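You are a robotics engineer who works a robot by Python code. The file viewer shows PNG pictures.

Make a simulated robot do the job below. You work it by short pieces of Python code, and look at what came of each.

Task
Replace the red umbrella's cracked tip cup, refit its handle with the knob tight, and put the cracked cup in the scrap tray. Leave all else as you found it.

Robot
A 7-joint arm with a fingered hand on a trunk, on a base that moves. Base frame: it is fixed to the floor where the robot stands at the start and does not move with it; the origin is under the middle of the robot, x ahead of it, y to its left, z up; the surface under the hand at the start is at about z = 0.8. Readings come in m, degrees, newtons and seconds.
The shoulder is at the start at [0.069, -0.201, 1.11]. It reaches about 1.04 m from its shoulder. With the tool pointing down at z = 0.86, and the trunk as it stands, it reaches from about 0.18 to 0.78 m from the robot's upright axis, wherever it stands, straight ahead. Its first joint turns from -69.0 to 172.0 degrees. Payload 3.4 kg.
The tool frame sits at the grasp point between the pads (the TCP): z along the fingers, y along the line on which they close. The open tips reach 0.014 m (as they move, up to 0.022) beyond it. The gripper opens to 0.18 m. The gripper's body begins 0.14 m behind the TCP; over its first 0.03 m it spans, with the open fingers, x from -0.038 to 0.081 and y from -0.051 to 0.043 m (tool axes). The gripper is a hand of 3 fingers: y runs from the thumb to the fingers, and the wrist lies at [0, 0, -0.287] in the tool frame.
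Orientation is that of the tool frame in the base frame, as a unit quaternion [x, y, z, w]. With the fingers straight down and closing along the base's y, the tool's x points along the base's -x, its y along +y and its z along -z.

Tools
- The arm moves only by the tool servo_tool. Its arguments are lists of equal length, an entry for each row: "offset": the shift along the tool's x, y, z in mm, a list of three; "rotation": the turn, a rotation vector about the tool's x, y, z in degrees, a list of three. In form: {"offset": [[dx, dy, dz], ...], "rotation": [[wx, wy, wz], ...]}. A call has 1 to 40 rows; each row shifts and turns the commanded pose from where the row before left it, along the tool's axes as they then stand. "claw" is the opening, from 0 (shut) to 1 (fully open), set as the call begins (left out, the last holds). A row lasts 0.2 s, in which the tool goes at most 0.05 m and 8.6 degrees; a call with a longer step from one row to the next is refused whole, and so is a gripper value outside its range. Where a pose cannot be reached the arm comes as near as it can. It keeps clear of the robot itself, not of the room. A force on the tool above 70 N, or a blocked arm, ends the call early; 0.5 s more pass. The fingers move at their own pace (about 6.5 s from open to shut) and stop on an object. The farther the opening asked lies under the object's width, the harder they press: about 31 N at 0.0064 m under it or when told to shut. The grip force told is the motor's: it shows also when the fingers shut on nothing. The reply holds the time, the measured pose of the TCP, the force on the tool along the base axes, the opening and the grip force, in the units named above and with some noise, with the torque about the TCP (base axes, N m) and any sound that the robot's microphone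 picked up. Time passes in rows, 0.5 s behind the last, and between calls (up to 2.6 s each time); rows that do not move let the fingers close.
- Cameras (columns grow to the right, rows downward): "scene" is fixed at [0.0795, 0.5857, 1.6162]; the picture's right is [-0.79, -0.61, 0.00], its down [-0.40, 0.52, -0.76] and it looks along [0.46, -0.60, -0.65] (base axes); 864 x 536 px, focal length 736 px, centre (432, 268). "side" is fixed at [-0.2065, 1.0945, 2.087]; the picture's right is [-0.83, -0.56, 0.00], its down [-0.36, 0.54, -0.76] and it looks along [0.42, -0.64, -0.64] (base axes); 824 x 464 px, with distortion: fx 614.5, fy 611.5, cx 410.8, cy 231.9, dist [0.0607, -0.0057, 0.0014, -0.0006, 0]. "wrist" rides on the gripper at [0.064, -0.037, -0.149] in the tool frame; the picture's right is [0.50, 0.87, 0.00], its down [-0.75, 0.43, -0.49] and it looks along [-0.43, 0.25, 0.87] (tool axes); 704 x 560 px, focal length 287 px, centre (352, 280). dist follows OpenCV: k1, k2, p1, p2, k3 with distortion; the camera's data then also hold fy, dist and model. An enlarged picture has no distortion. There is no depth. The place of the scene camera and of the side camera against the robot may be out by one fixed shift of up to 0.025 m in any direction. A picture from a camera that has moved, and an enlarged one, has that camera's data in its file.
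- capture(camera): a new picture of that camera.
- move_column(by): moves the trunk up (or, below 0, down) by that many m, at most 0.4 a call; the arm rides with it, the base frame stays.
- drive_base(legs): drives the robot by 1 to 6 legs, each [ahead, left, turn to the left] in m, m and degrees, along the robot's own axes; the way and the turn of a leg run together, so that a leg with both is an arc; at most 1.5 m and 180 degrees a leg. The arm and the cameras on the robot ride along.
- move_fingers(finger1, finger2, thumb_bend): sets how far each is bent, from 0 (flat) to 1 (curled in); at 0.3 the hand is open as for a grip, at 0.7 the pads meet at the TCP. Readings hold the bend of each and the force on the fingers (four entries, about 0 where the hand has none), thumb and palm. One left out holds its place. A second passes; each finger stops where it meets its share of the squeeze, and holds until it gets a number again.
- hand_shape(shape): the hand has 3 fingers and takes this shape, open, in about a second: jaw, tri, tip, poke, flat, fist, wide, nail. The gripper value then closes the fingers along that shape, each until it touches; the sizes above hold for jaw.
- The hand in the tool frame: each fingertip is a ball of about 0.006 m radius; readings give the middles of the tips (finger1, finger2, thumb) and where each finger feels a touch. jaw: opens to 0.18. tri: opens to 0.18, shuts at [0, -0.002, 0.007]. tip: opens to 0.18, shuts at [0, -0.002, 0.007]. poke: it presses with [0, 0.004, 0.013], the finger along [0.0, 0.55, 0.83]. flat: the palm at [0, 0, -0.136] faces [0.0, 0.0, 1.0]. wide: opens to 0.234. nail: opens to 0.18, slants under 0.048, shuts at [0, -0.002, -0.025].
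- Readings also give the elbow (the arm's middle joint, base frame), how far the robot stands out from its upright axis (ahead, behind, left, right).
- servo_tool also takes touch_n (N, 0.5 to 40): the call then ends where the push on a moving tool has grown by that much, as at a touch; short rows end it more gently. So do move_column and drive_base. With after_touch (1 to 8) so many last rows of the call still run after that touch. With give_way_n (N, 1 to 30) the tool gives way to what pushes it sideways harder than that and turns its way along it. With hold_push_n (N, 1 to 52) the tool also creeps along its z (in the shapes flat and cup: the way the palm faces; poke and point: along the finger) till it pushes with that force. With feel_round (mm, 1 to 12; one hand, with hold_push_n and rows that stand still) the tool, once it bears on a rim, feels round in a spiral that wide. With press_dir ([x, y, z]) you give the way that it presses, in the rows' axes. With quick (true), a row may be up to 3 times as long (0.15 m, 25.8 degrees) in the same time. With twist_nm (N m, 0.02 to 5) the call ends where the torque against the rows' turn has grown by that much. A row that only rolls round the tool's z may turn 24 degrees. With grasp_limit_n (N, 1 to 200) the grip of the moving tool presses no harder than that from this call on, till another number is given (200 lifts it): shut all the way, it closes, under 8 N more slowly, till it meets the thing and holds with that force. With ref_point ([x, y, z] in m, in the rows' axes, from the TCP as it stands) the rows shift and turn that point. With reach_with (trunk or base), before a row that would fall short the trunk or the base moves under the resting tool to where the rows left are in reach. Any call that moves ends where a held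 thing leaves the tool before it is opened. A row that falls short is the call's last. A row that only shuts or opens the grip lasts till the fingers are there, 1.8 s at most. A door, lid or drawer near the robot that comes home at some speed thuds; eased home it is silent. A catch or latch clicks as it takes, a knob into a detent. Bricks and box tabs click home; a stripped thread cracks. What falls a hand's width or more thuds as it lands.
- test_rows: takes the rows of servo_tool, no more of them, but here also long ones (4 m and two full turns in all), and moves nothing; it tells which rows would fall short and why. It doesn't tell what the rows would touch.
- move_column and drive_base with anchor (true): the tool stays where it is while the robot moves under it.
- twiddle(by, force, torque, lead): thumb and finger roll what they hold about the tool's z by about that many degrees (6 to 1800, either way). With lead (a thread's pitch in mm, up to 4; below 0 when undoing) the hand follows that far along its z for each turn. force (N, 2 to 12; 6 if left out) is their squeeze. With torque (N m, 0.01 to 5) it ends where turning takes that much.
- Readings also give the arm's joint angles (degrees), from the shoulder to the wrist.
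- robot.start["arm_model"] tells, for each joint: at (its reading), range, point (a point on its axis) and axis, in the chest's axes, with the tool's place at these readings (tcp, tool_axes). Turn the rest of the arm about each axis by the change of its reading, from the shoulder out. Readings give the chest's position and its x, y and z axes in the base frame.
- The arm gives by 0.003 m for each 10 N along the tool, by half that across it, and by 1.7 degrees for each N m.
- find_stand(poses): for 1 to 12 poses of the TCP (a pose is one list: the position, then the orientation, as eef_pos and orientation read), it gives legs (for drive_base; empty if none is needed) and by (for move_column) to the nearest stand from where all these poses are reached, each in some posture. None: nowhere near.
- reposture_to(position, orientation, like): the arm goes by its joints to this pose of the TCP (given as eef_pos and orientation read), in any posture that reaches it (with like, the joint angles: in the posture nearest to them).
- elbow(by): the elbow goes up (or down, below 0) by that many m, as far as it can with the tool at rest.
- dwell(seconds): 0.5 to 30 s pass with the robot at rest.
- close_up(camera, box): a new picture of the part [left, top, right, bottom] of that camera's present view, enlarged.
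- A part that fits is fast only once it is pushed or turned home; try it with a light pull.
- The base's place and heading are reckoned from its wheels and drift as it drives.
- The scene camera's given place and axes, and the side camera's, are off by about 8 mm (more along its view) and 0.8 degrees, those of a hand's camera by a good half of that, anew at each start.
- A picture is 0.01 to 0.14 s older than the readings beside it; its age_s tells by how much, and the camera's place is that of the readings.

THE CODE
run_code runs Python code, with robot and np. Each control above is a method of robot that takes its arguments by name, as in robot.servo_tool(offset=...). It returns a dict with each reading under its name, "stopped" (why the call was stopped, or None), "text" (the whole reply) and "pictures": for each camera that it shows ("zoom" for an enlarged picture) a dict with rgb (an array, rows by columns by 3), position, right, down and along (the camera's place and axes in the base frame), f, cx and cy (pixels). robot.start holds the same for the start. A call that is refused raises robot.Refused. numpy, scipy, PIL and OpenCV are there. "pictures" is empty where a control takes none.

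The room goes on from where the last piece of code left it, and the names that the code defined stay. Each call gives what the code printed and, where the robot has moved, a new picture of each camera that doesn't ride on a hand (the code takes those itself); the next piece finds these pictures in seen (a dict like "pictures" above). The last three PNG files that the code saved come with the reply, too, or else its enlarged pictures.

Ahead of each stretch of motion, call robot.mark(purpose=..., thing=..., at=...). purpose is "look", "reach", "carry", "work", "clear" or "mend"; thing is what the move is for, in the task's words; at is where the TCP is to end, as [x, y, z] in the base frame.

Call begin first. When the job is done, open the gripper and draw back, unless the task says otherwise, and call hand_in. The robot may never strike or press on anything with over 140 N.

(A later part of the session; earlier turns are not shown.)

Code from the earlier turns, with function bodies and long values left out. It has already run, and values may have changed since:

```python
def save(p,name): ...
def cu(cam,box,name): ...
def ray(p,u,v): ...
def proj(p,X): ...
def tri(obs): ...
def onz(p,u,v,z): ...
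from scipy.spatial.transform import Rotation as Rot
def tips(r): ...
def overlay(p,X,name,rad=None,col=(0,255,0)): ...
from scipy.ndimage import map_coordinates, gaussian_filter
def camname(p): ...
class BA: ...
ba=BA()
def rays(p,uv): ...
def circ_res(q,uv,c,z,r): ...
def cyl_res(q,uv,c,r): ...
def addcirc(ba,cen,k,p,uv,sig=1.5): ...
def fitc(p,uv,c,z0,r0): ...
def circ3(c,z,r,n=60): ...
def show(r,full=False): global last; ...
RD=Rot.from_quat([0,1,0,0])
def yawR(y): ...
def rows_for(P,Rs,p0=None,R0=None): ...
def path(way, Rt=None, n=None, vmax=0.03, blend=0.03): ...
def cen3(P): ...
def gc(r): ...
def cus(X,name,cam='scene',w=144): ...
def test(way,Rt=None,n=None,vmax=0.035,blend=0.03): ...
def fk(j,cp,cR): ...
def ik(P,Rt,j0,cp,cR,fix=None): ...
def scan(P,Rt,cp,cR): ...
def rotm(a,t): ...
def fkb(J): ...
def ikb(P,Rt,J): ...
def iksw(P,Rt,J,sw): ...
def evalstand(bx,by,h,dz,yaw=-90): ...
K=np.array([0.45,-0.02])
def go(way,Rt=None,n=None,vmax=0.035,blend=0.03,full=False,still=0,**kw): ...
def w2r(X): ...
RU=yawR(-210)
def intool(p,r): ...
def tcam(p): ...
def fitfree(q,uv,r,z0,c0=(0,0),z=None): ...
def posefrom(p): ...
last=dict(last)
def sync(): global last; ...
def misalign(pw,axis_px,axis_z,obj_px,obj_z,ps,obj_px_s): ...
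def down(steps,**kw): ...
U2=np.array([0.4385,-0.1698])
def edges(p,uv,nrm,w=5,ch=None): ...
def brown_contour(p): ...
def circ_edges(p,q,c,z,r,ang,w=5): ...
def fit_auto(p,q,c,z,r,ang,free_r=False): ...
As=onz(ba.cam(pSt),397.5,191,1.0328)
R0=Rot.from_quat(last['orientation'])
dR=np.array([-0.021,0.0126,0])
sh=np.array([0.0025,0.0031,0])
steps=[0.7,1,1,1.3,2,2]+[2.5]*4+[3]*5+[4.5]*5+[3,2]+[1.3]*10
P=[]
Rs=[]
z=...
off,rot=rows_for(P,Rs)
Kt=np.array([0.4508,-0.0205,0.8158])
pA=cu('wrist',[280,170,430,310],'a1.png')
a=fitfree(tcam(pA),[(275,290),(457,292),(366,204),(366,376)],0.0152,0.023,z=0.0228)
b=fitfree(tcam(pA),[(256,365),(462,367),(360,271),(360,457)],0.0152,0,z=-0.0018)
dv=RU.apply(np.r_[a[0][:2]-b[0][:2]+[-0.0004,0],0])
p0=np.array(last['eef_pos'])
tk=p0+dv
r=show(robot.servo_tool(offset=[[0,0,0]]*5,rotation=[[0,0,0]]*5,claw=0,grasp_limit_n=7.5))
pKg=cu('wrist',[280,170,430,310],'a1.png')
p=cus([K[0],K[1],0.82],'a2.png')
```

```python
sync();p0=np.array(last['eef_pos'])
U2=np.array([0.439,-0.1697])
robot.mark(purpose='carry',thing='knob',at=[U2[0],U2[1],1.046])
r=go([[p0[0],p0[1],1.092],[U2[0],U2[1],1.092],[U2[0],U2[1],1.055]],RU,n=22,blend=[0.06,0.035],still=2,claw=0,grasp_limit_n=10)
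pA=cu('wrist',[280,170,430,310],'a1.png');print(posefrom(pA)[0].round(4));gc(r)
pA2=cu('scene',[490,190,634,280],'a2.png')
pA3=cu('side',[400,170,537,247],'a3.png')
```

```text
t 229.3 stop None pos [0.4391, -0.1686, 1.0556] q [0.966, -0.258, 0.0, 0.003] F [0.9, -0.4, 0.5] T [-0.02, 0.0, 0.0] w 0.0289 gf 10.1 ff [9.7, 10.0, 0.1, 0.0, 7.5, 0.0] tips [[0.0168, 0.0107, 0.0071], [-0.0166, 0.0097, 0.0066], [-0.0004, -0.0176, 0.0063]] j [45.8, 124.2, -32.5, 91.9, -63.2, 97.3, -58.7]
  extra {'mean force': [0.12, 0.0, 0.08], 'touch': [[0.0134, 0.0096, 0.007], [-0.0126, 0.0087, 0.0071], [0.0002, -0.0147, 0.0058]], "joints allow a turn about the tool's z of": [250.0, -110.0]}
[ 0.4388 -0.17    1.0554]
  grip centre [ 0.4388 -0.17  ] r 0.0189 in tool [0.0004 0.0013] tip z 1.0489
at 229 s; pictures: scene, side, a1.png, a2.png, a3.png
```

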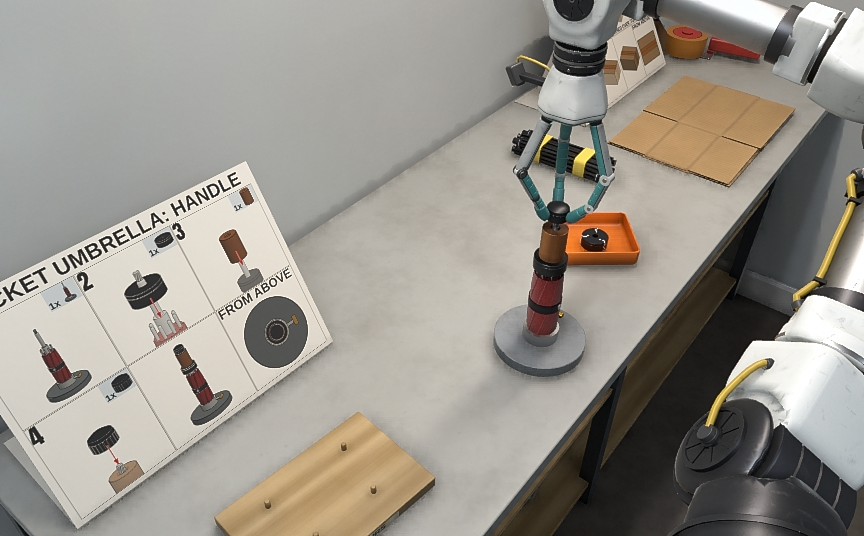

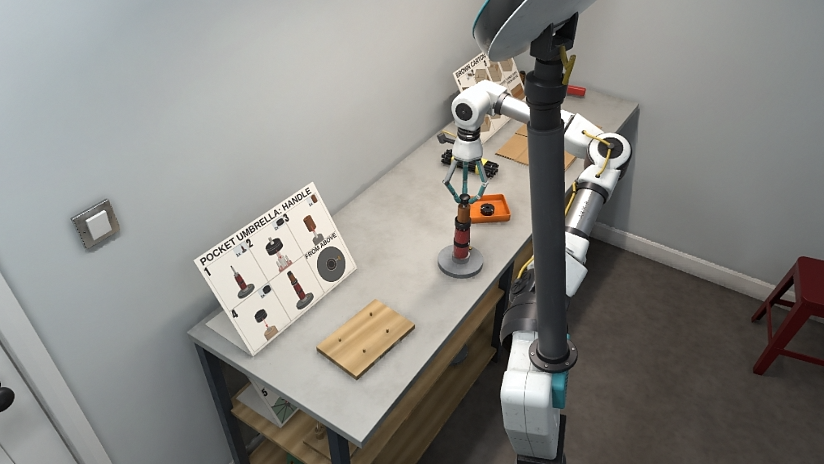

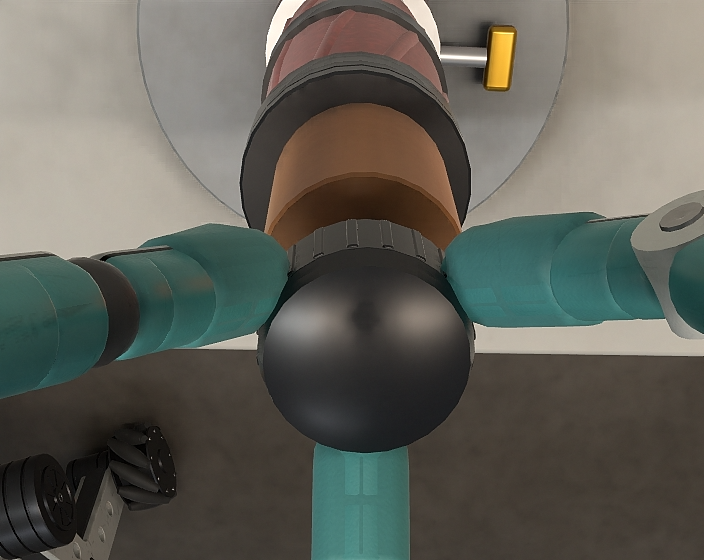

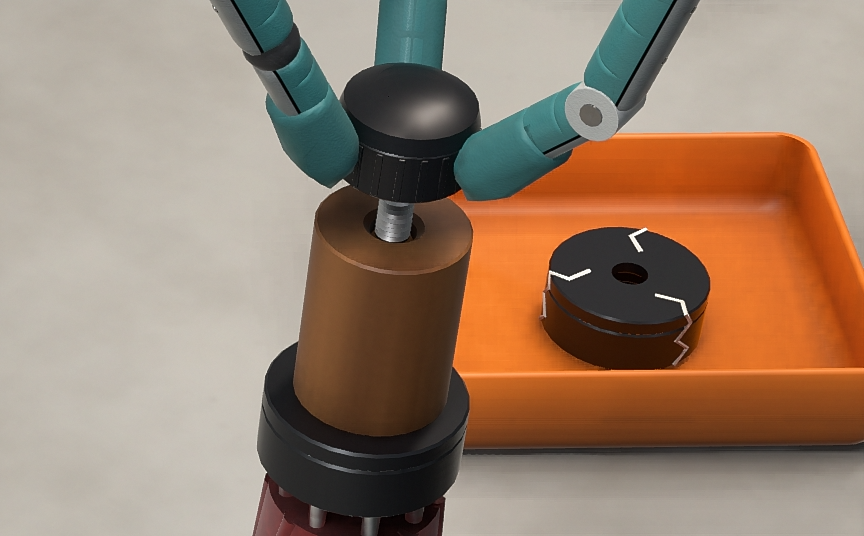

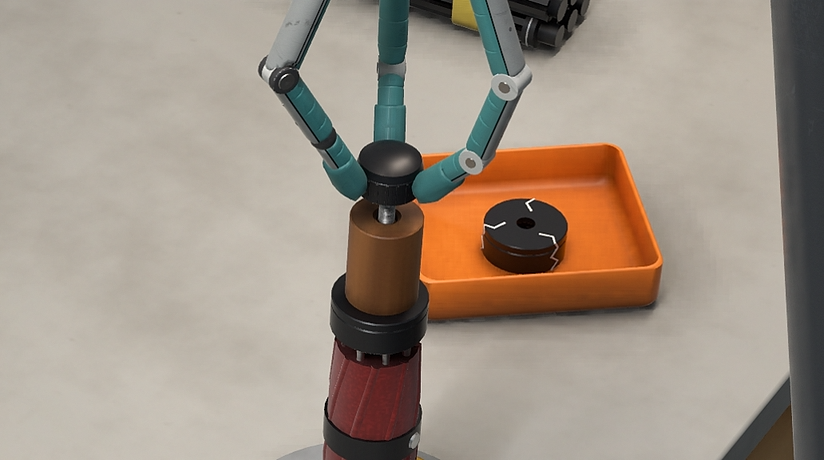

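```python
qw=ba.cam(pA);qs=ba.cam(pA2)
hw=fit_auto(pA,qw,U2,1.0215,0.0182,np.r_[-60:61:4]);hw2=fit_auto(pA,qw,U2,0.9745,0.0179,np.r_[-60:61:4])
hs=fit_auto(pA2,qs,As,1.0226,0.0176,np.r_[10:230:5]);hs2=fit_auto(pA2,qs,As,0.9745,0.0179,np.r_[35:196:5])
print('handle',hw,hw2,(hs[0]-As[:2])*1e3,(hs2[0]-As[:2])*1e3)
Aw=(hw[0]+hw2[0])/2-((hs[0]+hs2[0])/2-As[:2]);print(Aw)
for zt in (1.0565,1.0575,1.0585):
    tw=fitfree(qw,[(264,360),(470,362),(367,267),(367,453)],.015,0,Aw,z=zt)[0];ts=fitfree(qs,[(344,97),(480,106),(413,63),(411,139)],.015,0,As,z=zt)[0]
    bw=fit_auto(pA,qw,tw,zt-0.0172,0.0165,np.r_[-40:41:3]);bs=fit_auto(pA2,qs,ts,zt-0.0172,0.0165,np.r_[80:160:3])
    print(zt,'top w',((tw[:2]-Aw)*1e3).round(1),'s',((ts-As)[:2]*1e3).round(1),'bottom w',((bw[0]-Aw[:2])*1e3).round(1),'s',((bs[0]-As[:2])*1e3).round(1),bw[2],bs[2])
```

```text
handle (array([ 0.43947184, -0.1701762 ]), 0.0182, np.float64(1.1291697346524983)) (array([ 0.43763097, -0.17192608]), 0.0179, np.float64(0.31476516983224406)) [-0.63593892 -0.23093373] [ 0.35576161 -1.3221579 ]
[ 0.43869149 -0.17027459]
1.0565 top w [-1.6 -2.1] s [ 0.7 -1.9] bottom w [-1.9 -1.9] s [ 1.6 -3.1] 0.24599557614229003 0.2625251279128371
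1.0575 top w [-1.1 -2.1] s [ 0.1 -0.6] bottom w [-1.6 -1.9] s [ 1.  -1.8] 0.25459633756043654 0.22259358666117648
1.0585 top w [-0.6 -2.1] s [-0.6  0.7] bottom w [-1.2 -1.8] s [ 0.4 -0.5] 0.2752713289689768 0.29022303569212005
at 229 s; pictures: none, as the robot has not moved
```

```python
sync();p0=np.array(last['eef_pos']);R0=Rot.from_quat(last['orientation'])
sh=np.array([-0.0002,0.0004,0]);steps=[1.5,2,2]+[1.1]*10
P=[];z=0
for i,s in enumerate(steps):
    z+=s/1000;P.append(p0+sh*min(1,(i+1)/2)-[0,0,z])
off,rot=rows_for(P,[R0]*len(P))
robot.mark(purpose='work',thing='knob',at=[U2[0],U2[1],1.043])
r=show(robot.servo_tool(offset=off,rotation=rot,touch_n=3),True)
pA=cu('wrist',[280,170,430,310],'a1.png');print(posefrom(pA)[0].round(4));gc(r)
pA2=cu('scene',[490,190,634,280],'a2.png')
```

```text
time: 232.3
eef_pos: [0.4392, -0.1689, 1.0435]
orientation: [0.966, -0.258, 0.001, -0.001]
force: [1.5, 0.1, 2.0]
ft_torque: [0.01, 0.01, -0.03]
grip_width: 0.0297
grasp_force: 10.0
shape: tip
bend: [0.64, 0.65, 0.64]
finger forces: [10.4, 10.0, 0.1, 0.0, 8.2, 0.1]
fingertips: [[0.0168, 0.0107, 0.0071], [-0.0174, 0.0101, 0.0055], [-0.0004, -0.0176, 0.0063]]
touch: [[0.0138, 0.0088, 0.0069], [-0.0133, 0.0074, 0.006], [-0.0001, -0.0145, 0.0053]]
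joint angles: [47.4, 123.9, -34.8, 93.2, -63.6, 95.8, -58.5]
elbow: [0.0822, -0.2129, 1.2812]
joints allow a turn about the tool's z of: [250.0, -120.0]
trunk travel left (down, up): [-0.219, 0.323]
robot x, y, heading: [-0.0487, 0.3073, 17.3]
stands out: [0.415, 0.271, 0.263, 0.708]
chest position: [0.0057, 0.3149, 1.1138]
chest axes: [[0.9401, 0.2982, -0.1654], [-0.3014, 0.9535, 0.0062], [0.1596, 0.044, 0.9862]]
stopped in row 12: the force on the tool changed by as much as was asked; the commanded pose now lies on the row's line, as far along as the tool got
[ 0.4376 -0.1696  1.0441]
  grip centre [ 0.4383 -0.1702] r 0.0192 in tool [-0.0001  0.0016] tip z 1.0372
at 232 s; pictures: scene, side, a1.png, a2.png
```

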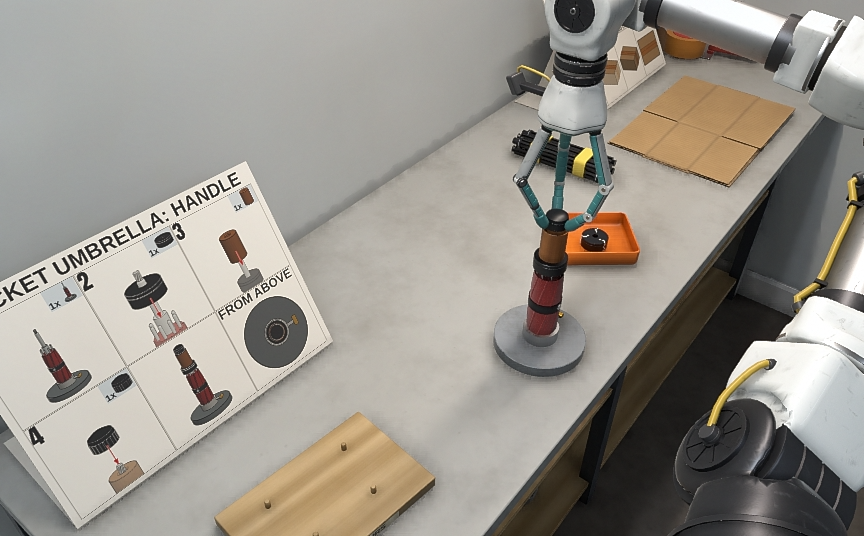

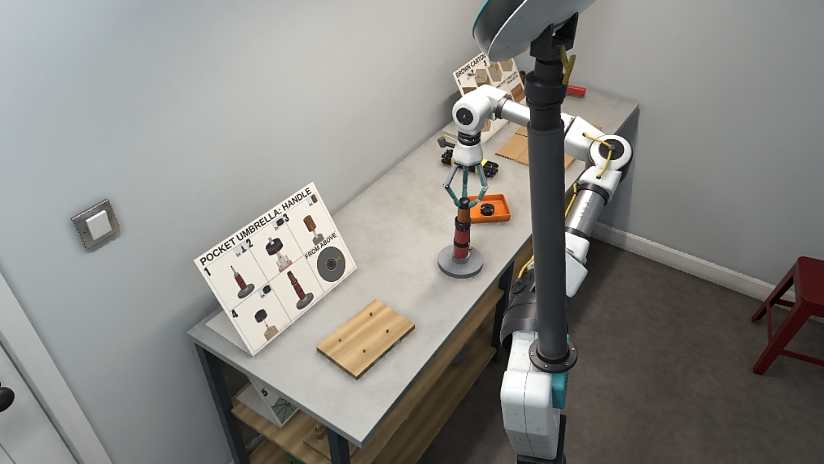

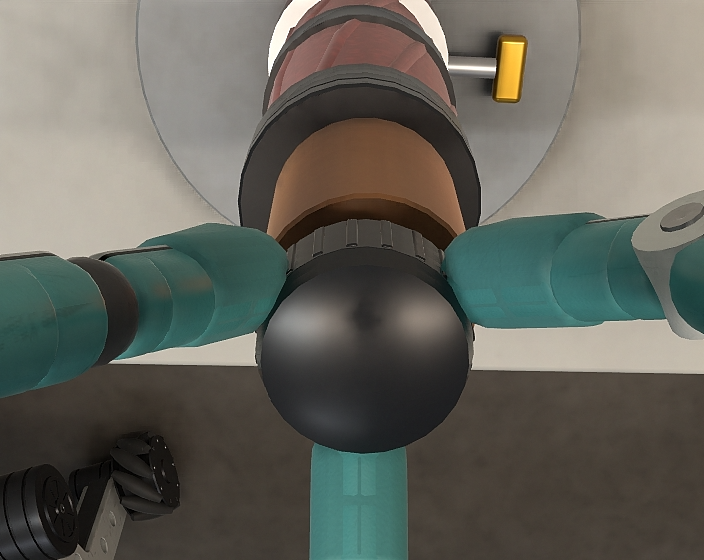

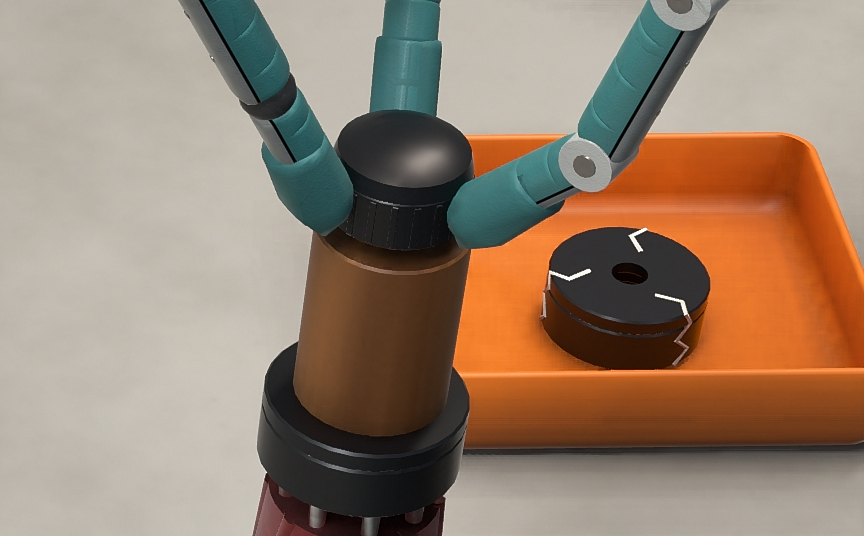

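```python
rot=[[0,0,a] for a in [6,12]+[18]*10+[12,6]];off=[[0,0,1.25*x[2]/360] for x in rot]
t=robot.test_rows(offset=off,rotation=rot);print(t['text']);assert 'would fall short' not in t
robot.mark(purpose='work',thing='knob',at=[U2[0],U2[1],1.043])
r=show(robot.servo_tool(offset=off,rotation=rot,hold_push_n=3,twist_nm=0.25,ref_point=[0,0.001,0]),True)
pA=cu('wrist',[280,170,430,310],'a1.png');print(posefrom(pA)[0].round(4));gc(r)
pA2=cu('scene',[490,190,634,280],'a2.png')
```

```text
every row is in reach
fingertips at the last pose, as now bent (base frame): [[0.441, -0.148, 1.035], [0.454, -0.179, 1.036], [0.421, -0.175, 1.036]]
time: 235.7
eef_pos: [0.4368, -0.1687, 1.0424]
orientation: [0.542, 0.84, -0.001, 0.0]
force: [2.2, -0.2, 2.3]
ft_torque: [0.01, -0.04, 0.05]
grip_width: 0.0303
grasp_force: 10.2
shape: tip
bend: [0.64, 0.64, 0.64]
finger forces: [10.4, 10.5, 0.1, 0.0, 7.0, 0.0]
fingertips: [[0.0171, 0.0111, 0.0059], [-0.0174, 0.0101, 0.0055], [-0.0004, -0.0176, 0.0063]]
touch: [[0.0125, 0.0094, 0.0055], [-0.0133, 0.0091, 0.0055], [0.0007, -0.0133, 0.0063]]
joint angles: [23.9, 148.6, -48.8, 97.1, -33.5, 71.3, 136.1]
elbow: [0.0937, -0.0918, 1.4196]
joints allow a turn about the tool's z of: [30.0, -330.0]
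trunk travel left (down, up): [-0.219, 0.323]
robot x, y, heading: [-0.0487, 0.3073, 17.3]
stands out: [0.369, 0.271, 0.263, 0.707]
chest position: [0.0042, 0.3162, 1.1132]
chest axes: [[0.9401, 0.2981, -0.1656], [-0.3014, 0.9535, 0.0056], [0.1596, 0.0446, 0.9862]]
[ 0.437  -0.1696  1.0426]
  grip centre [ 0.4384 -0.1679] r 0.0194 in tool [0.0001 0.0018] tip z 1.0365
at 236 s; pictures: scene, side, a1.png, a2.png
```

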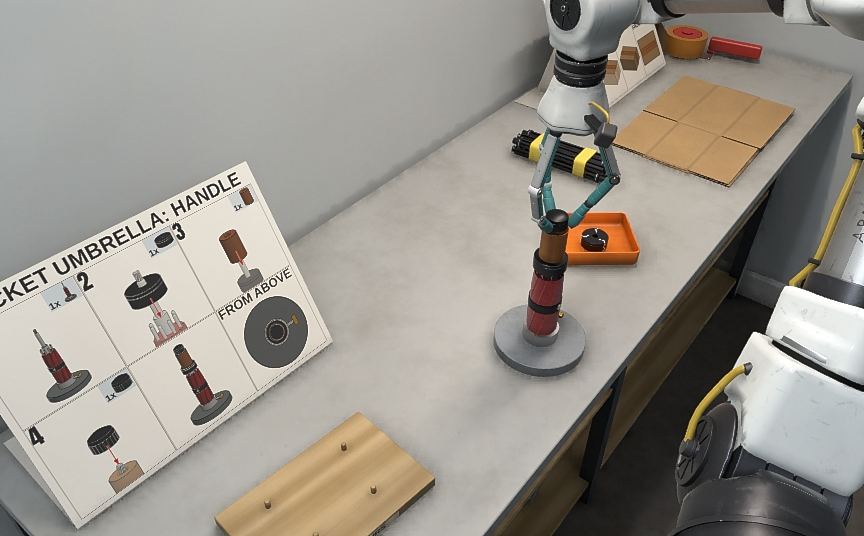

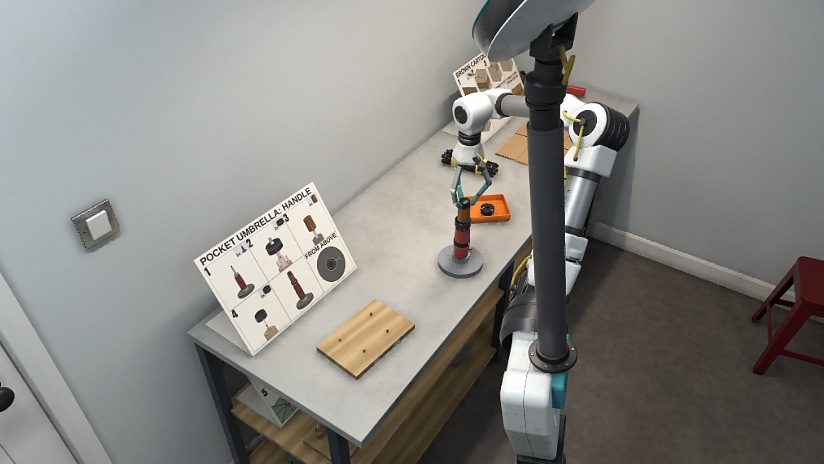

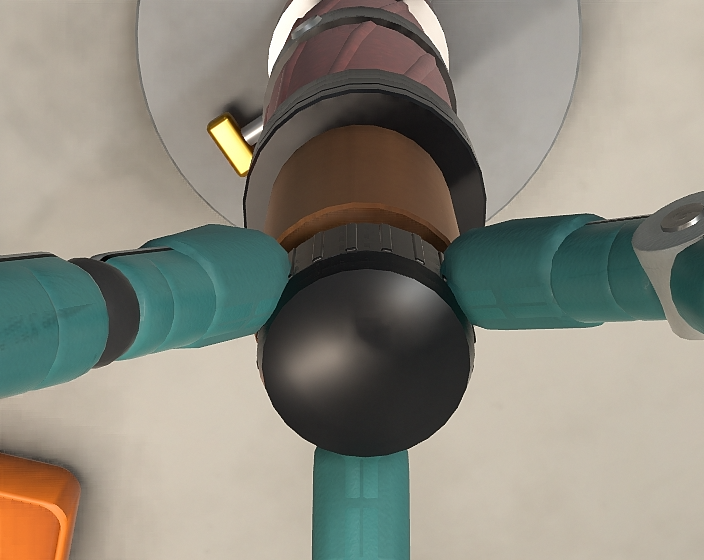

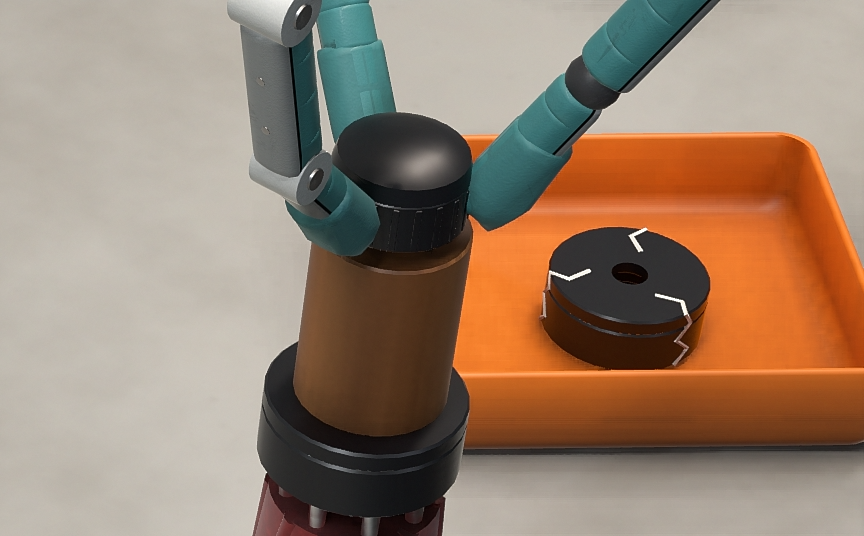

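```python
def prof(tot,mx):
    n=int(np.ceil(abs(tot)/mx-1));w=np.r_[1/3,2/3,np.ones(max(n-1,0)),2/3,1/3];return (w/w.sum()*tot).tolist()
def knob_top(p):
    g=gaussian_filter(np.asarray(p['rgb']).astype(float).mean(2),1);return g
def rewind(a,shift=(0,0,0)):
    v=Rot.from_quat(last['orientation']).inv().apply(shift).tolist()
    rot=[[0,0,0]]*3+[[0,0,-x] for x in prof(a,23)];off=[v]+[[0,0,0]]*(len(rot)-1)
    t=robot.test_rows(offset=off,rotation=rot);assert 'would fall short' not in t,t['text']
    show(robot.servo_tool(offset=[[0,0,0]],rotation=[[0,0,0]],claw=0.225))
    return show(robot.servo_tool(offset=[v]+off[4:],rotation=rot[3:]))
def stroke(a,grip=10,tw=0.15,mx=18):
    r=show(robot.servo_tool(offset=[[0,0,0]],rotation=[[0,0,0]],claw=0,grasp_limit_n=grip));gc(r)
    rot=[[0,0,x] for x in prof(a,mx)];off=[[0,0,1.25*x[2]/360] for x in rot]
    t=robot.test_rows(offset=off,rotation=rot);assert 'would fall short' not in t,t['text']
    r=show(robot.servo_tool(offset=off,rotation=rot,twist_nm=tw));gc(r);return r
robot.mark(purpose='work',thing='knob',at=[U2[0],U2[1],1.041])
rewind(300,(1.2,0.0,0.3))
r=stroke(270)
pA=cu('wrist',[280,170,430,310],'a1.png');print(posefrom(pA)[0].round(4))
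pA2=cu('scene',[490,190,634,280],'a2.png')
```

```text
t 237.2 stop None pos [0.4362, -0.17, 1.0412] q [0.541, 0.841, 0.0, 0.001] F [0.7, 0.9, 0.0] T [0.04, -0.02, 0.01] w 0.0388 gf 0.0 ff [0.0, 0.0, 0.0, 0.0, 0.0, 0.0] tips [[0.0227, 0.0129, 0.0083], [-0.0234, 0.0135, 0.0072], [0.0004, -0.0264, 0.0066]] j [25.2, 147.4, -48.0, 97.0, -35.4, 72.3, 137.6]
  extra {'mean force': [0.71, 0.21, 0.96], "joints allow a turn about the tool's z of": [30.0, -330.0]}
t 241.1 stop None pos [0.4367, -0.1698, 1.0411] q [0.89, 0.457, -0.002, 0.001] F [-0.2, 0.8, -0.1] T [-0.01, 0.02, 0.03] w 0.0397 gf 0.0 ff [0.1, 0.1, 0.0, 0.0, 0.1, 0.0] tips [[0.0226, 0.0129, 0.0073], [-0.0234, 0.0135, 0.0072], [0.0004, -0.0264, 0.0066]] j [52.8, 119.1, -34.0, 92.9, -68.6, 101.1, -140.3]
  extra {"joints allow a turn about the tool's z of": [330.0, -30.0]}
t 242.4 stop None pos [0.4372, -0.1696, 1.0406] q [0.89, 0.456, -0.002, 0.001] F [-0.1, 1.5, -0.1] T [0.02, -0.04, -0.02] w 0.0282 gf 6.9 ff [6.8, 6.1, 0.0, 0.1, 7.5, 0.0] tips [[0.0166, 0.01, 0.0071], [-0.0162, 0.0097, 0.0071], [-0.0006, -0.0195, 0.007]] j [52.7, 119.1, -33.9, 92.8, -68.6, 101.2, -140.2]
  extra {'mean force': [-0.26, 0.69, -0.1], 'touch': [[0.0137, 0.0085, 0.0076], [-0.0135, 0.0068, 0.0071], [-0.0006, -0.016, 0.0066]], "joints allow a turn about the tool's z of": [330.0, -30.0]}
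  grip centre [ 0.4371 -0.1692] r 0.0193 in tool [ 0.0003 -0.0003] tip z 1.0335
t 246.5 stop None pos [0.4371, -0.168, 1.0408] q [0.31, 0.951, 0.0, -0.001] F [1.1, 2.2, 0.2] T [0.0, 0.03, -0.02] w 0.0265 gf 6.7 ff [6.9, 6.7, 0.0, 0.1, 6.1, 0.0] tips [[0.0166, 0.01, 0.0071], [-0.0166, 0.0098, 0.0069], [-0.0006, -0.0195, 0.007]] j [36.6, 134.9, -39.9, 94.5, -51.5, 83.9, 120.1]
  extra {'touch': [[0.0129, 0.0083, 0.0067], [-0.0137, 0.0072, 0.0062], [-0.0005, -0.0166, 0.0072]], "joints allow a turn about the tool's z of": [60.0, -300.0]}
  grip centre [ 0.437  -0.1681] r 0.0194 in tool [ 0.0001 -0.0001] tip z 1.0338
[ 0.438  -0.1707  1.0402]
at 246 s; pictures: scene, side, a1.png, a2.png
```

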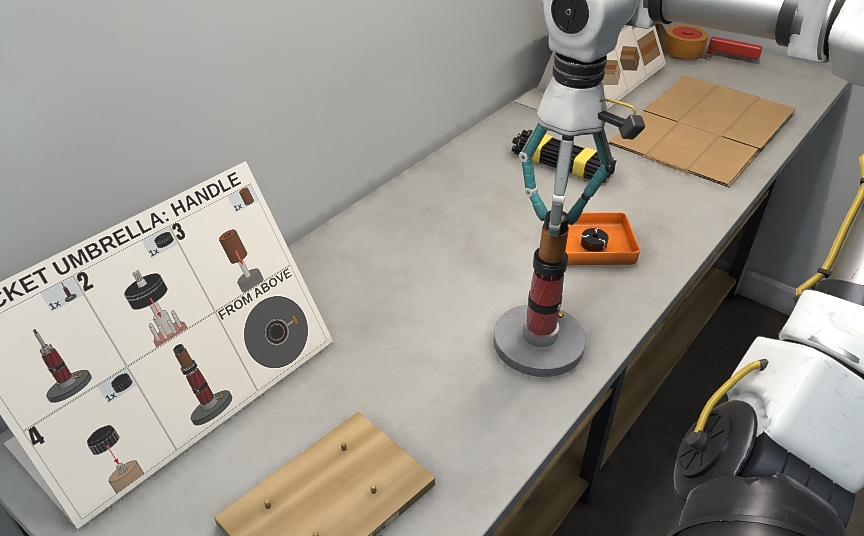

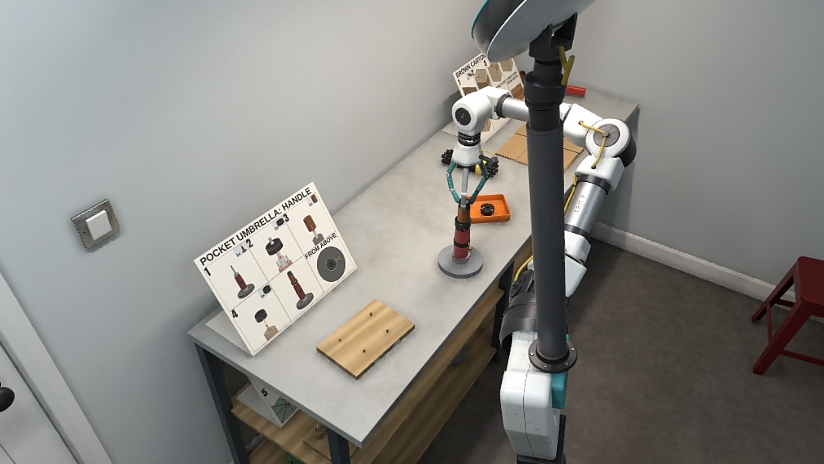

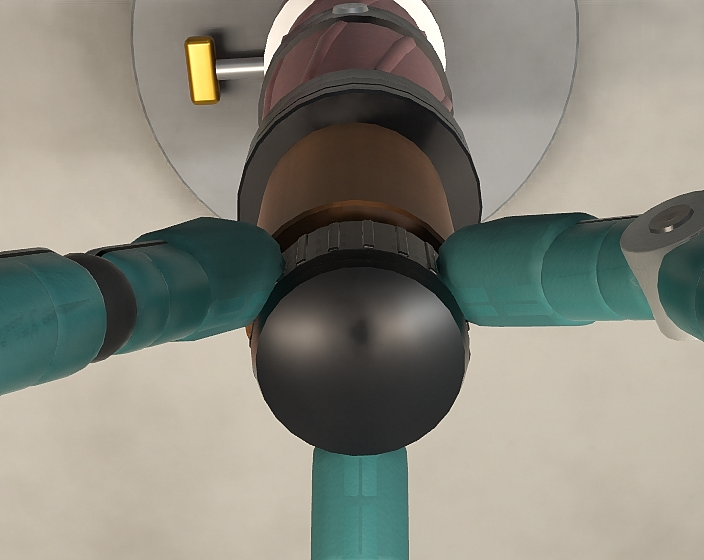

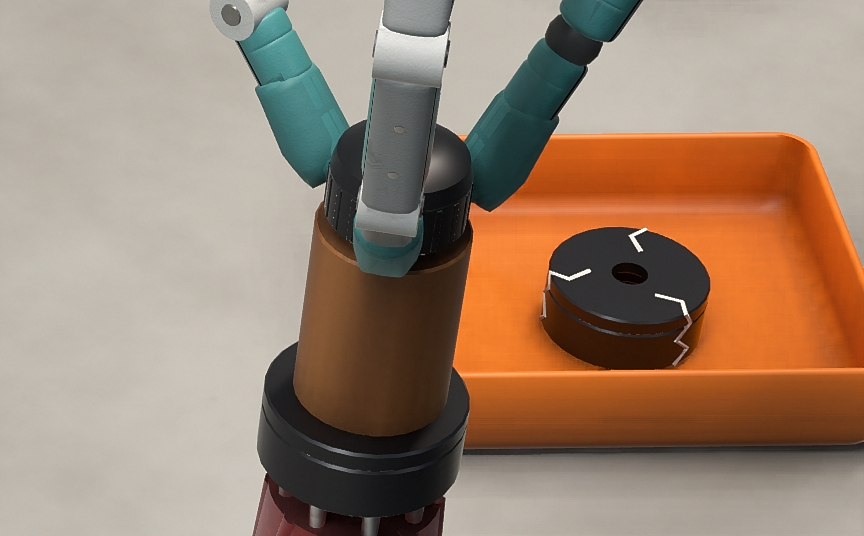

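```python
tot=486
robot.mark(purpose='work',thing='knob',at=[U2[0],U2[1],1.038])
for i in range(3):
    rewind(270,(0.5,0.6,0.7) if i==0 else (0,0,0))
    r=stroke(270,grip=12)
    if r['stopped']:break
    tot+=270
print(tot)
pA=cu('wrist',[280,170,430,310],'a1.png');print(posefrom(pA)[0].round(4))
pA2=cu('scene',[490,190,634,280],'a2.png')
```

```text
t 247.6 stop None pos [0.4376, -0.1691, 1.0413] q [0.31, 0.951, -0.001, -0.001] F [-0.1, -0.1, 0.8] T [0.01, -0.01, 0.0] w 0.0394 gf 0.0 ff [0.0, 0.0, 0.0, 0.1, 0.0, 0.1] tips [[0.0225, 0.0145, 0.0072], [-0.0232, 0.0132, 0.0071], [0.0001, -0.0262, 0.0071]] j [36.6, 135.0, -39.9, 94.4, -51.5, 83.9, 120.0]
  extra {'mean force': [0.4, 0.81, -0.47], "joints allow a turn about the tool's z of": [60.0, -300.0]}
t 251.0 stop None pos [0.4389, -0.1687, 1.0401] q [0.89, 0.456, 0.0, 0.0] F [1.0, 0.3, 0.4] T [-0.02, 0.01, -0.02] w 0.0394 gf 0.1 ff [0.0, 0.0, 0.0, 0.0, 0.0, 0.0] tips [[0.0231, 0.0132, 0.0084], [-0.0232, 0.0132, 0.0071], [0.0001, -0.0262, 0.0071]] j [53.9, 118.0, -33.8, 92.8, -69.7, 102.2, -139.6]
  extra {"joints allow a turn about the tool's z of": [330.0, -30.0]}
t 252.2 stop None pos [0.4386, -0.1686, 1.0397] q [0.891, 0.455, 0.0, 0.001] F [-0.7, -0.2, -0.6] T [-0.01, 0.02, -0.02] w 0.027 gf 10.0 ff [9.9, 8.4, 0.0, 0.1, 10.7, 0.0] tips [[0.0159, 0.0105, 0.0075], [-0.0153, 0.0103, 0.0075], [-0.0004, -0.0194, 0.0067]] j [53.9, 118.0, -33.8, 92.9, -69.7, 102.2, -139.5]
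  extra {'mean force': [0.04, 0.15, 0.09], 'touch': [[0.014, 0.0089, 0.0064], [-0.0121, 0.0081, 0.0068], [0.0012, -0.0157, 0.0073]], "joints allow a turn about the tool's z of": [330.0, -30.0]}
  grip centre [ 0.4385 -0.1681] r 0.019 in tool [ 0.0004 -0.0004] tip z 1.0325
t 256.3 stop None pos [0.4386, -0.1686, 1.0389] q [0.308, 0.951, 0.0, -0.001] F [1.2, -0.2, 1.0] T [0.02, -0.01, 0.02] w 0.0277 gf 11.5 ff [11.6, 10.6, 0.0, 0.0, 12.9, 0.1] tips [[0.0159, 0.0105, 0.0075], [-0.016, 0.0085, 0.0058], [-0.0004, -0.0194, 0.0067]] j [37.0, 134.1, -39.4, 94.5, -52.4, 84.6, 120.8]
  extra {'touch': [[0.0139, 0.0069, 0.0071], [-0.0131, 0.0082, 0.0056], [0.0009, -0.0159, 0.0069]], "joints allow a turn about the tool's z of": [60.0, -300.0]}
  grip centre [ 0.4378 -0.1687] r 0.0189 in tool [ 0.0006 -0.0005] tip z 1.0322
t 257.4 stop None pos [0.4373, -0.1689, 1.0403] q [0.308, 0.951, -0.001, -0.001] F [-0.1, 0.0, 1.4] T [0.01, -0.01, -0.03] w 0.04 gf 0.0 ff [0.0, 0.0, 0.0, 0.0, 0.0, 0.0] tips [[0.023, 0.0133, 0.0079], [-0.022, 0.0134, 0.0071], [0.001, -0.0273, 0.0075]] j [37.0, 134.2, -39.4, 94.5, -52.4, 84.6, 120.8]
  extra {'mean force': [0.34, -0.39, -0.27], "joints allow a turn about the tool's z of": [60.0, -300.0]}
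t 260.9 stop None pos [0.4393, -0.1698, 1.0405] q [0.89, 0.456, 0.0, 0.0] F [0.0, -0.2, -0.1] T [-0.02, 0.01, -0.01] w 0.0402 gf 0.1 ff [0.0, 0.1, 0.0, 0.0, 0.0, 0.0] tips [[0.023, 0.0133, 0.0079], [-0.0234, 0.0129, 0.0074], [0.001, -0.0273, 0.0075]] j [54.2, 117.8, -34.0, 92.8, -69.8, 102.3, -139.6]
  extra {"joints allow a turn about the tool's z of": [330.0, -30.0]}
t 262.4 stop None pos [0.4371, -0.1692, 1.0398] q [0.89, 0.456, 0.0, 0.0] F [-0.2, 1.0, 0.6] T [0.0, 0.01, -0.02] w 0.0292 gf 9.7 ff [7.4, 7.9, 0.0, 0.0, 8.4, 0.0] tips [[0.0167, 0.01, 0.0072], [-0.0174, 0.0102, 0.0067], [0.0009, -0.0184, 0.006]] j [54.3, 117.9, -34.2, 93.0, -69.8, 102.2, -139.5]
  extra {'mean force': [0.02, 0.23, 0.18], 'touch': [[0.0132, 0.008, 0.0076], [-0.014, 0.0072, 0.0068], [-0.0004, -0.0152, 0.006]], "joints allow a turn about the tool's z of": [330.0, -30.0]}
  grip centre [ 0.4376 -0.1701] r 0.0194 in tool [-0.0004  0.0009] tip z 1.0332
t 266.4 stop None pos [0.4382, -0.169, 1.0387] q [0.306, 0.952, -0.001, -0.001] F [-0.2, 0.0, 0.2] T [0.01, -0.02, 0.08] w 0.0301 gf 11.7 ff [10.6, 11.6, 0.0, 0.0, 11.2, 0.0] tips [[0.0158, 0.0107, 0.0068], [-0.0174, 0.0102, 0.0067], [0.0009, -0.0184, 0.006]] j [37.4, 133.8, -39.5, 94.7, -52.9, 84.6, 120.8]
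  extra {'touch': [[0.0133, 0.0083, 0.0058], [-0.0148, 0.0066, 0.0067], [-0.0006, -0.015, 0.0062]], "joints allow a turn about the tool's z of": [60.0, -300.0]}
  grip centre [ 0.4392 -0.1688] r 0.0192 in tool [-0.0007  0.0008] tip z 1.0322
t 267.8 stop None pos [0.4379, -0.17, 1.038] q [0.306, 0.952, -0.001, -0.002] F [0.6, 1.2, -0.8] T [0.01, -0.01, -0.01] w 0.0405 gf 0.1 ff [0.0, 0.0, 0.1, 0.1, 0.0, 0.0] tips [[0.0233, 0.012, 0.0071], [-0.0217, 0.0127, 0.0076], [-0.0004, -0.0272, 0.0069]] j [37.4, 133.8, -39.5, 94.6, -52.9, 84.6, 120.7]
  extra {'mean force': [0.12, 0.28, 0.23], "joints allow a turn about the tool's z of": [60.0, -300.0]}
t 271.4 stop None pos [0.439, -0.1679, 1.0371] q [0.89, 0.456, 0.0, -0.001] F [0.2, 1.1, -0.6] T [-0.01, 0.01, 0.01] w 0.0404 gf 0.1 ff [0.0, 0.0, 0.0, 0.0, 0.1, 0.0] tips [[0.0233, 0.012, 0.0071], [-0.0231, 0.0132, 0.007], [-0.0004, -0.0272, 0.0069]] j [54.5, 117.6, -34.4, 93.2, -70.0, 102.0, -139.4]
  extra {"joints allow a turn about the tool's z of": [330.0, -30.0]}
t 272.9 stop None pos [0.4386, -0.1678, 1.0368] q [0.89, 0.456, 0.0, -0.001] F [-0.4, 0.0, 0.5] T [-0.01, 0.0, 0.03] w 0.0281 gf 12.1 ff [10.5, 9.5, 0.0, 0.0, 10.2, 0.0] tips [[0.0169, 0.0086, 0.0074], [-0.0174, 0.0103, 0.0074], [-0.0009, -0.0178, 0.0063]] j [54.6, 117.7, -34.5, 93.3, -69.9, 102.0, -139.4]
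  extra {'mean force': [-0.29, 0.06, -0.02], 'touch': [[0.0136, 0.0082, 0.0073], [-0.0141, 0.008, 0.0074], [0.001, -0.015, 0.0054]], "joints allow a turn about the tool's z of": [330.0, -30.0]}
  grip centre [ 0.4392 -0.169 ] r 0.019 in tool [-0.0007  0.0012] tip z 1.0298
t 277.0 stop None pos [0.4366, -0.1686, 1.0369] q [0.306, 0.952, 0.001, -0.001] F [-1.1, -0.5, 0.4] T [-0.01, 0.0, 0.03] w 0.0285 gf 12.1 ff [11.5, 10.3, 0.0, 0.0, 12.1, 0.0] tips [[0.0169, 0.0086, 0.0074], [-0.0166, 0.0085, 0.0056], [0.0002, -0.0189, 0.0054]] j [36.6, 134.8, -40.1, 95.1, -51.7, 83.3, 120.2]
  extra {'touch': [[0.014, 0.0067, 0.0067], [-0.0141, 0.0085, 0.0064], [0.0006, -0.0159, 0.0054]], "joints allow a turn about the tool's z of": [60.0, -300.0]}
  grip centre [ 0.4364 -0.1685] r 0.0188 in tool [ 0.0002 -0.0001] tip z 1.0308
1296
[ 0.4369 -0.1696  1.0367]
at 277 s; pictures: scene, side, a1.png, a2.png
```

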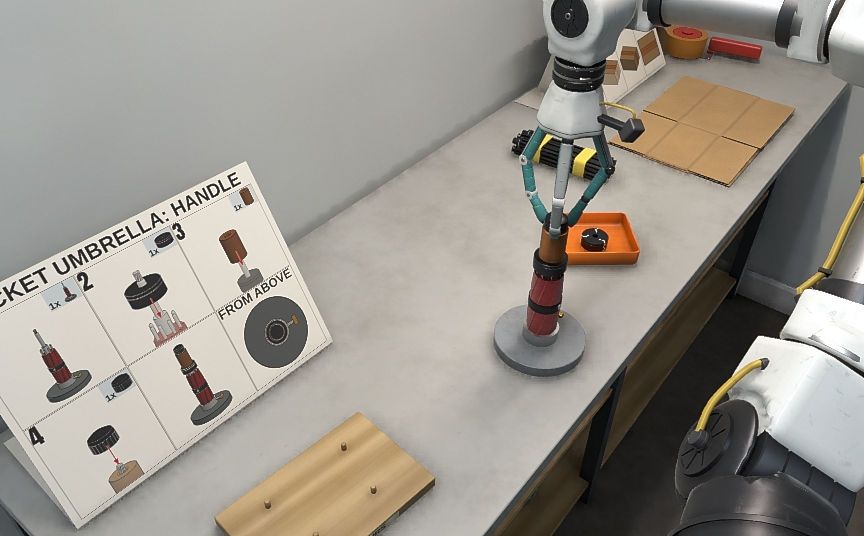

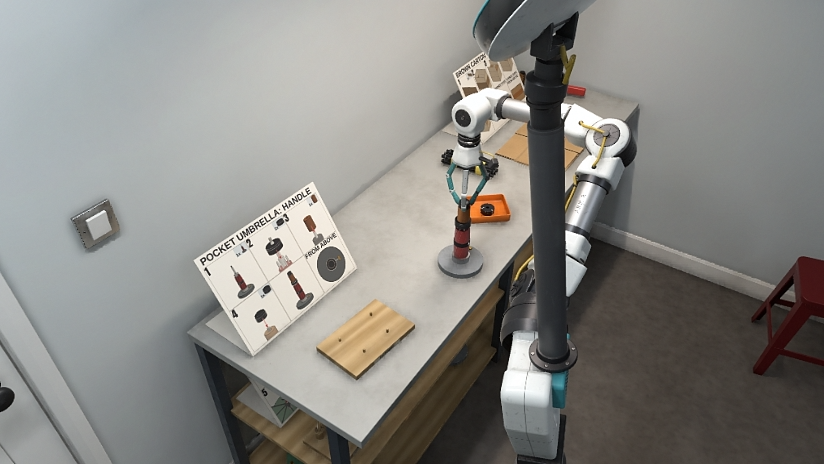

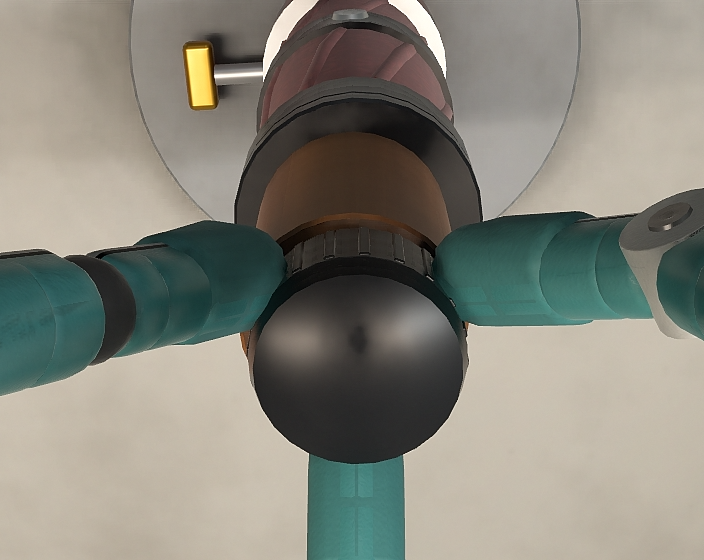

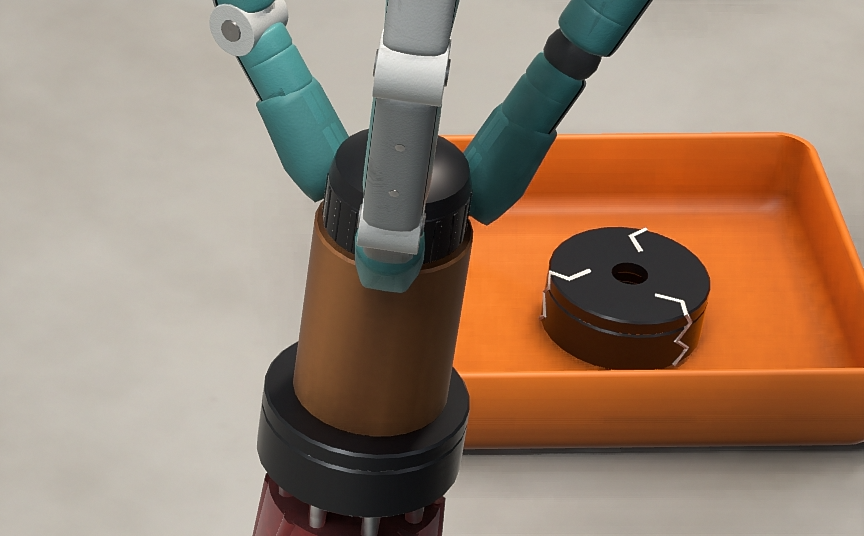

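```python
robot.mark(purpose='work',thing='knob',at=[U2[0],U2[1],1.038])
rewind(270,(0.3,0,1.3))
def yaw_of(r):
    return np.degrees((Rot.from_quat(r['orientation'])*RD.inv()).as_rotvec()[2])
y0=yaw_of(last)
r=stroke(260,grip=20,tw=0.15,mx=7);print(r['text']);print('turned',(y0-yaw_of(r))%360)
pA=cu('wrist',[280,170,430,310],'a1.png');print(posefrom(pA)[0].round(4))
pA2=cu('scene',[490,190,634,280],'a2.png')
```

```text
t 278.2 stop None pos [0.4368, -0.1683, 1.0374] q [0.306, 0.952, 0.001, 0.0] F [-0.5, -0.1, -0.1] T [-0.01, 0.01, -0.03] w 0.0402 gf 0.1 ff [0.0, 0.0, 0.0, 0.0, 0.0, 0.0] tips [[0.0229, 0.013, 0.0066], [-0.0216, 0.0131, 0.0075], [-0.0004, -0.0258, 0.0073]] j [36.6, 134.8, -40.1, 95.0, -51.7, 83.4, 120.2]
  extra {'mean force': [-0.2, -0.31, -0.74], "joints allow a turn about the tool's z of": [60.0, -300.0]}
t 281.7 stop None pos [0.4368, -0.1684, 1.0388] q [0.89, 0.456, 0.001, 0.0] F [-0.7, -0.4, -0.9] T [-0.01, 0.01, -0.01] w 0.0404 gf 0.0 ff [0.0, 0.0, 0.0, 0.0, 0.1, 0.0] tips [[0.0229, 0.013, 0.0066], [-0.0216, 0.0131, 0.0075], [-0.0004, -0.0258, 0.0073]] j [53.7, 118.4, -34.5, 93.1, -69.3, 101.3, -139.7]
  extra {"joints allow a turn about the tool's z of": [330.0, -30.0]}
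t 282.9 stop None pos [0.4397, -0.168, 1.0375] q [0.89, 0.456, 0.001, 0.0] F [-0.5, 2.1, -1.5] T [-0.02, 0.02, 0.0] w 0.0257 gf 14.2 ff [12.4, 12.8, 0.0, 0.0, 14.5, 0.0] tips [[0.0152, 0.009, 0.007], [-0.0164, 0.0108, 0.0073], [0.0002, -0.0186, 0.0078]] j [53.8, 118.3, -34.6, 93.4, -69.3, 101.2, -139.5]
  extra {'mean force': [-0.29, 0.41, 0.12], 'touch': [[0.0114, 0.0075, 0.0066], [-0.0152, 0.0074, 0.0073], [-0.0005, -0.0147, 0.007]], "joints allow a turn about the tool's z of": [330.0, -30.0]}
  grip centre [ 0.439  -0.1689] r 0.0187 in tool [-0.0012  0.    ] tip z 1.0301
t 290.2 stop stopped in row 30: the torque grew by the amount asked; the commanded pose is now the measured one pos [0.4372, -0.17, 1.0365] q [-0.396, 0.918, 0.001, -0.001] F [0.1, -3.3, -0.1] T [0.03, -0.03, 0.14] w 0.026 gf 20.3 ff [18.6, 17.9, 0.0, 0.0, 21.0, 0.0] tips [[0.0157, 0.0083, 0.0076], [-0.0181, 0.007, 0.0068], [0.0002, -0.0186, 0.0078]] j [36.5, 135.0, -40.2, 95.0, -51.6, 83.4, 37.6]
  extra {'touch': [[0.0128, 0.0068, 0.0063], [-0.0158, 0.006, 0.0075], [-0.0002, -0.0152, 0.0071]], "joints allow a turn about the tool's z of": [140.0, -220.0], 'stopped in row 30': 'the torque grew by the amount asked; the commanded pose is now the measured one'}
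  grip centre [ 0.4378 -0.1694] r 0.0186 in tool [-0.0009 -0.    ] tip z 1.0291
time: 290.2
eef_pos: [0.4372, -0.17, 1.0365]
orientation: [-0.396, 0.918, 0.001, -0.001]
force: [0.1, -3.3, -0.1]
ft_torque: [0.03, -0.03, 0.14]
grip_width: 0.026
grasp_force: 20.3
shape: tip
bend: [0.65, 0.64, 0.64]
finger forces: [18.6, 17.9, 0.0, 0.0, 21.0, 0.0]
fingertips: [[0.0157, 0.0083, 0.0076], [-0.0181, 0.007, 0.0068], [0.0002, -0.0186, 0.0078]]
touch: [[0.0128, 0.0068, 0.0063], [-0.0158, 0.006, 0.0075], [-0.0002, -0.0152, 0.0071]]
joint angles: [36.5, 135.0, -40.2, 95.0, -51.6, 83.4, 37.6]
elbow: [0.0764, -0.1702, 1.3487]
joints allow a turn about the tool's z of: [140.0, -220.0]
trunk travel left (down, up): [-0.219, 0.324]
robot x, y, heading: [-0.0487, 0.3073, 17.3]
stands out: [0.367, 0.272, 0.263, 0.709]
chest position: [0.0047, 0.3135, 1.1118]
chest axes: [[0.9399, 0.2984, -0.1662], [-0.3015, 0.9534, 0.0073], [0.1606, 0.0433, 0.9861]]
stopped in row 30: the torque grew by the amount asked; the commanded pose is now the measured one
turned 187.58953141451198
[ 0.4385 -0.1695  1.0364]
at 290 s; pictures: scene, side, a1.png, a2.png
```

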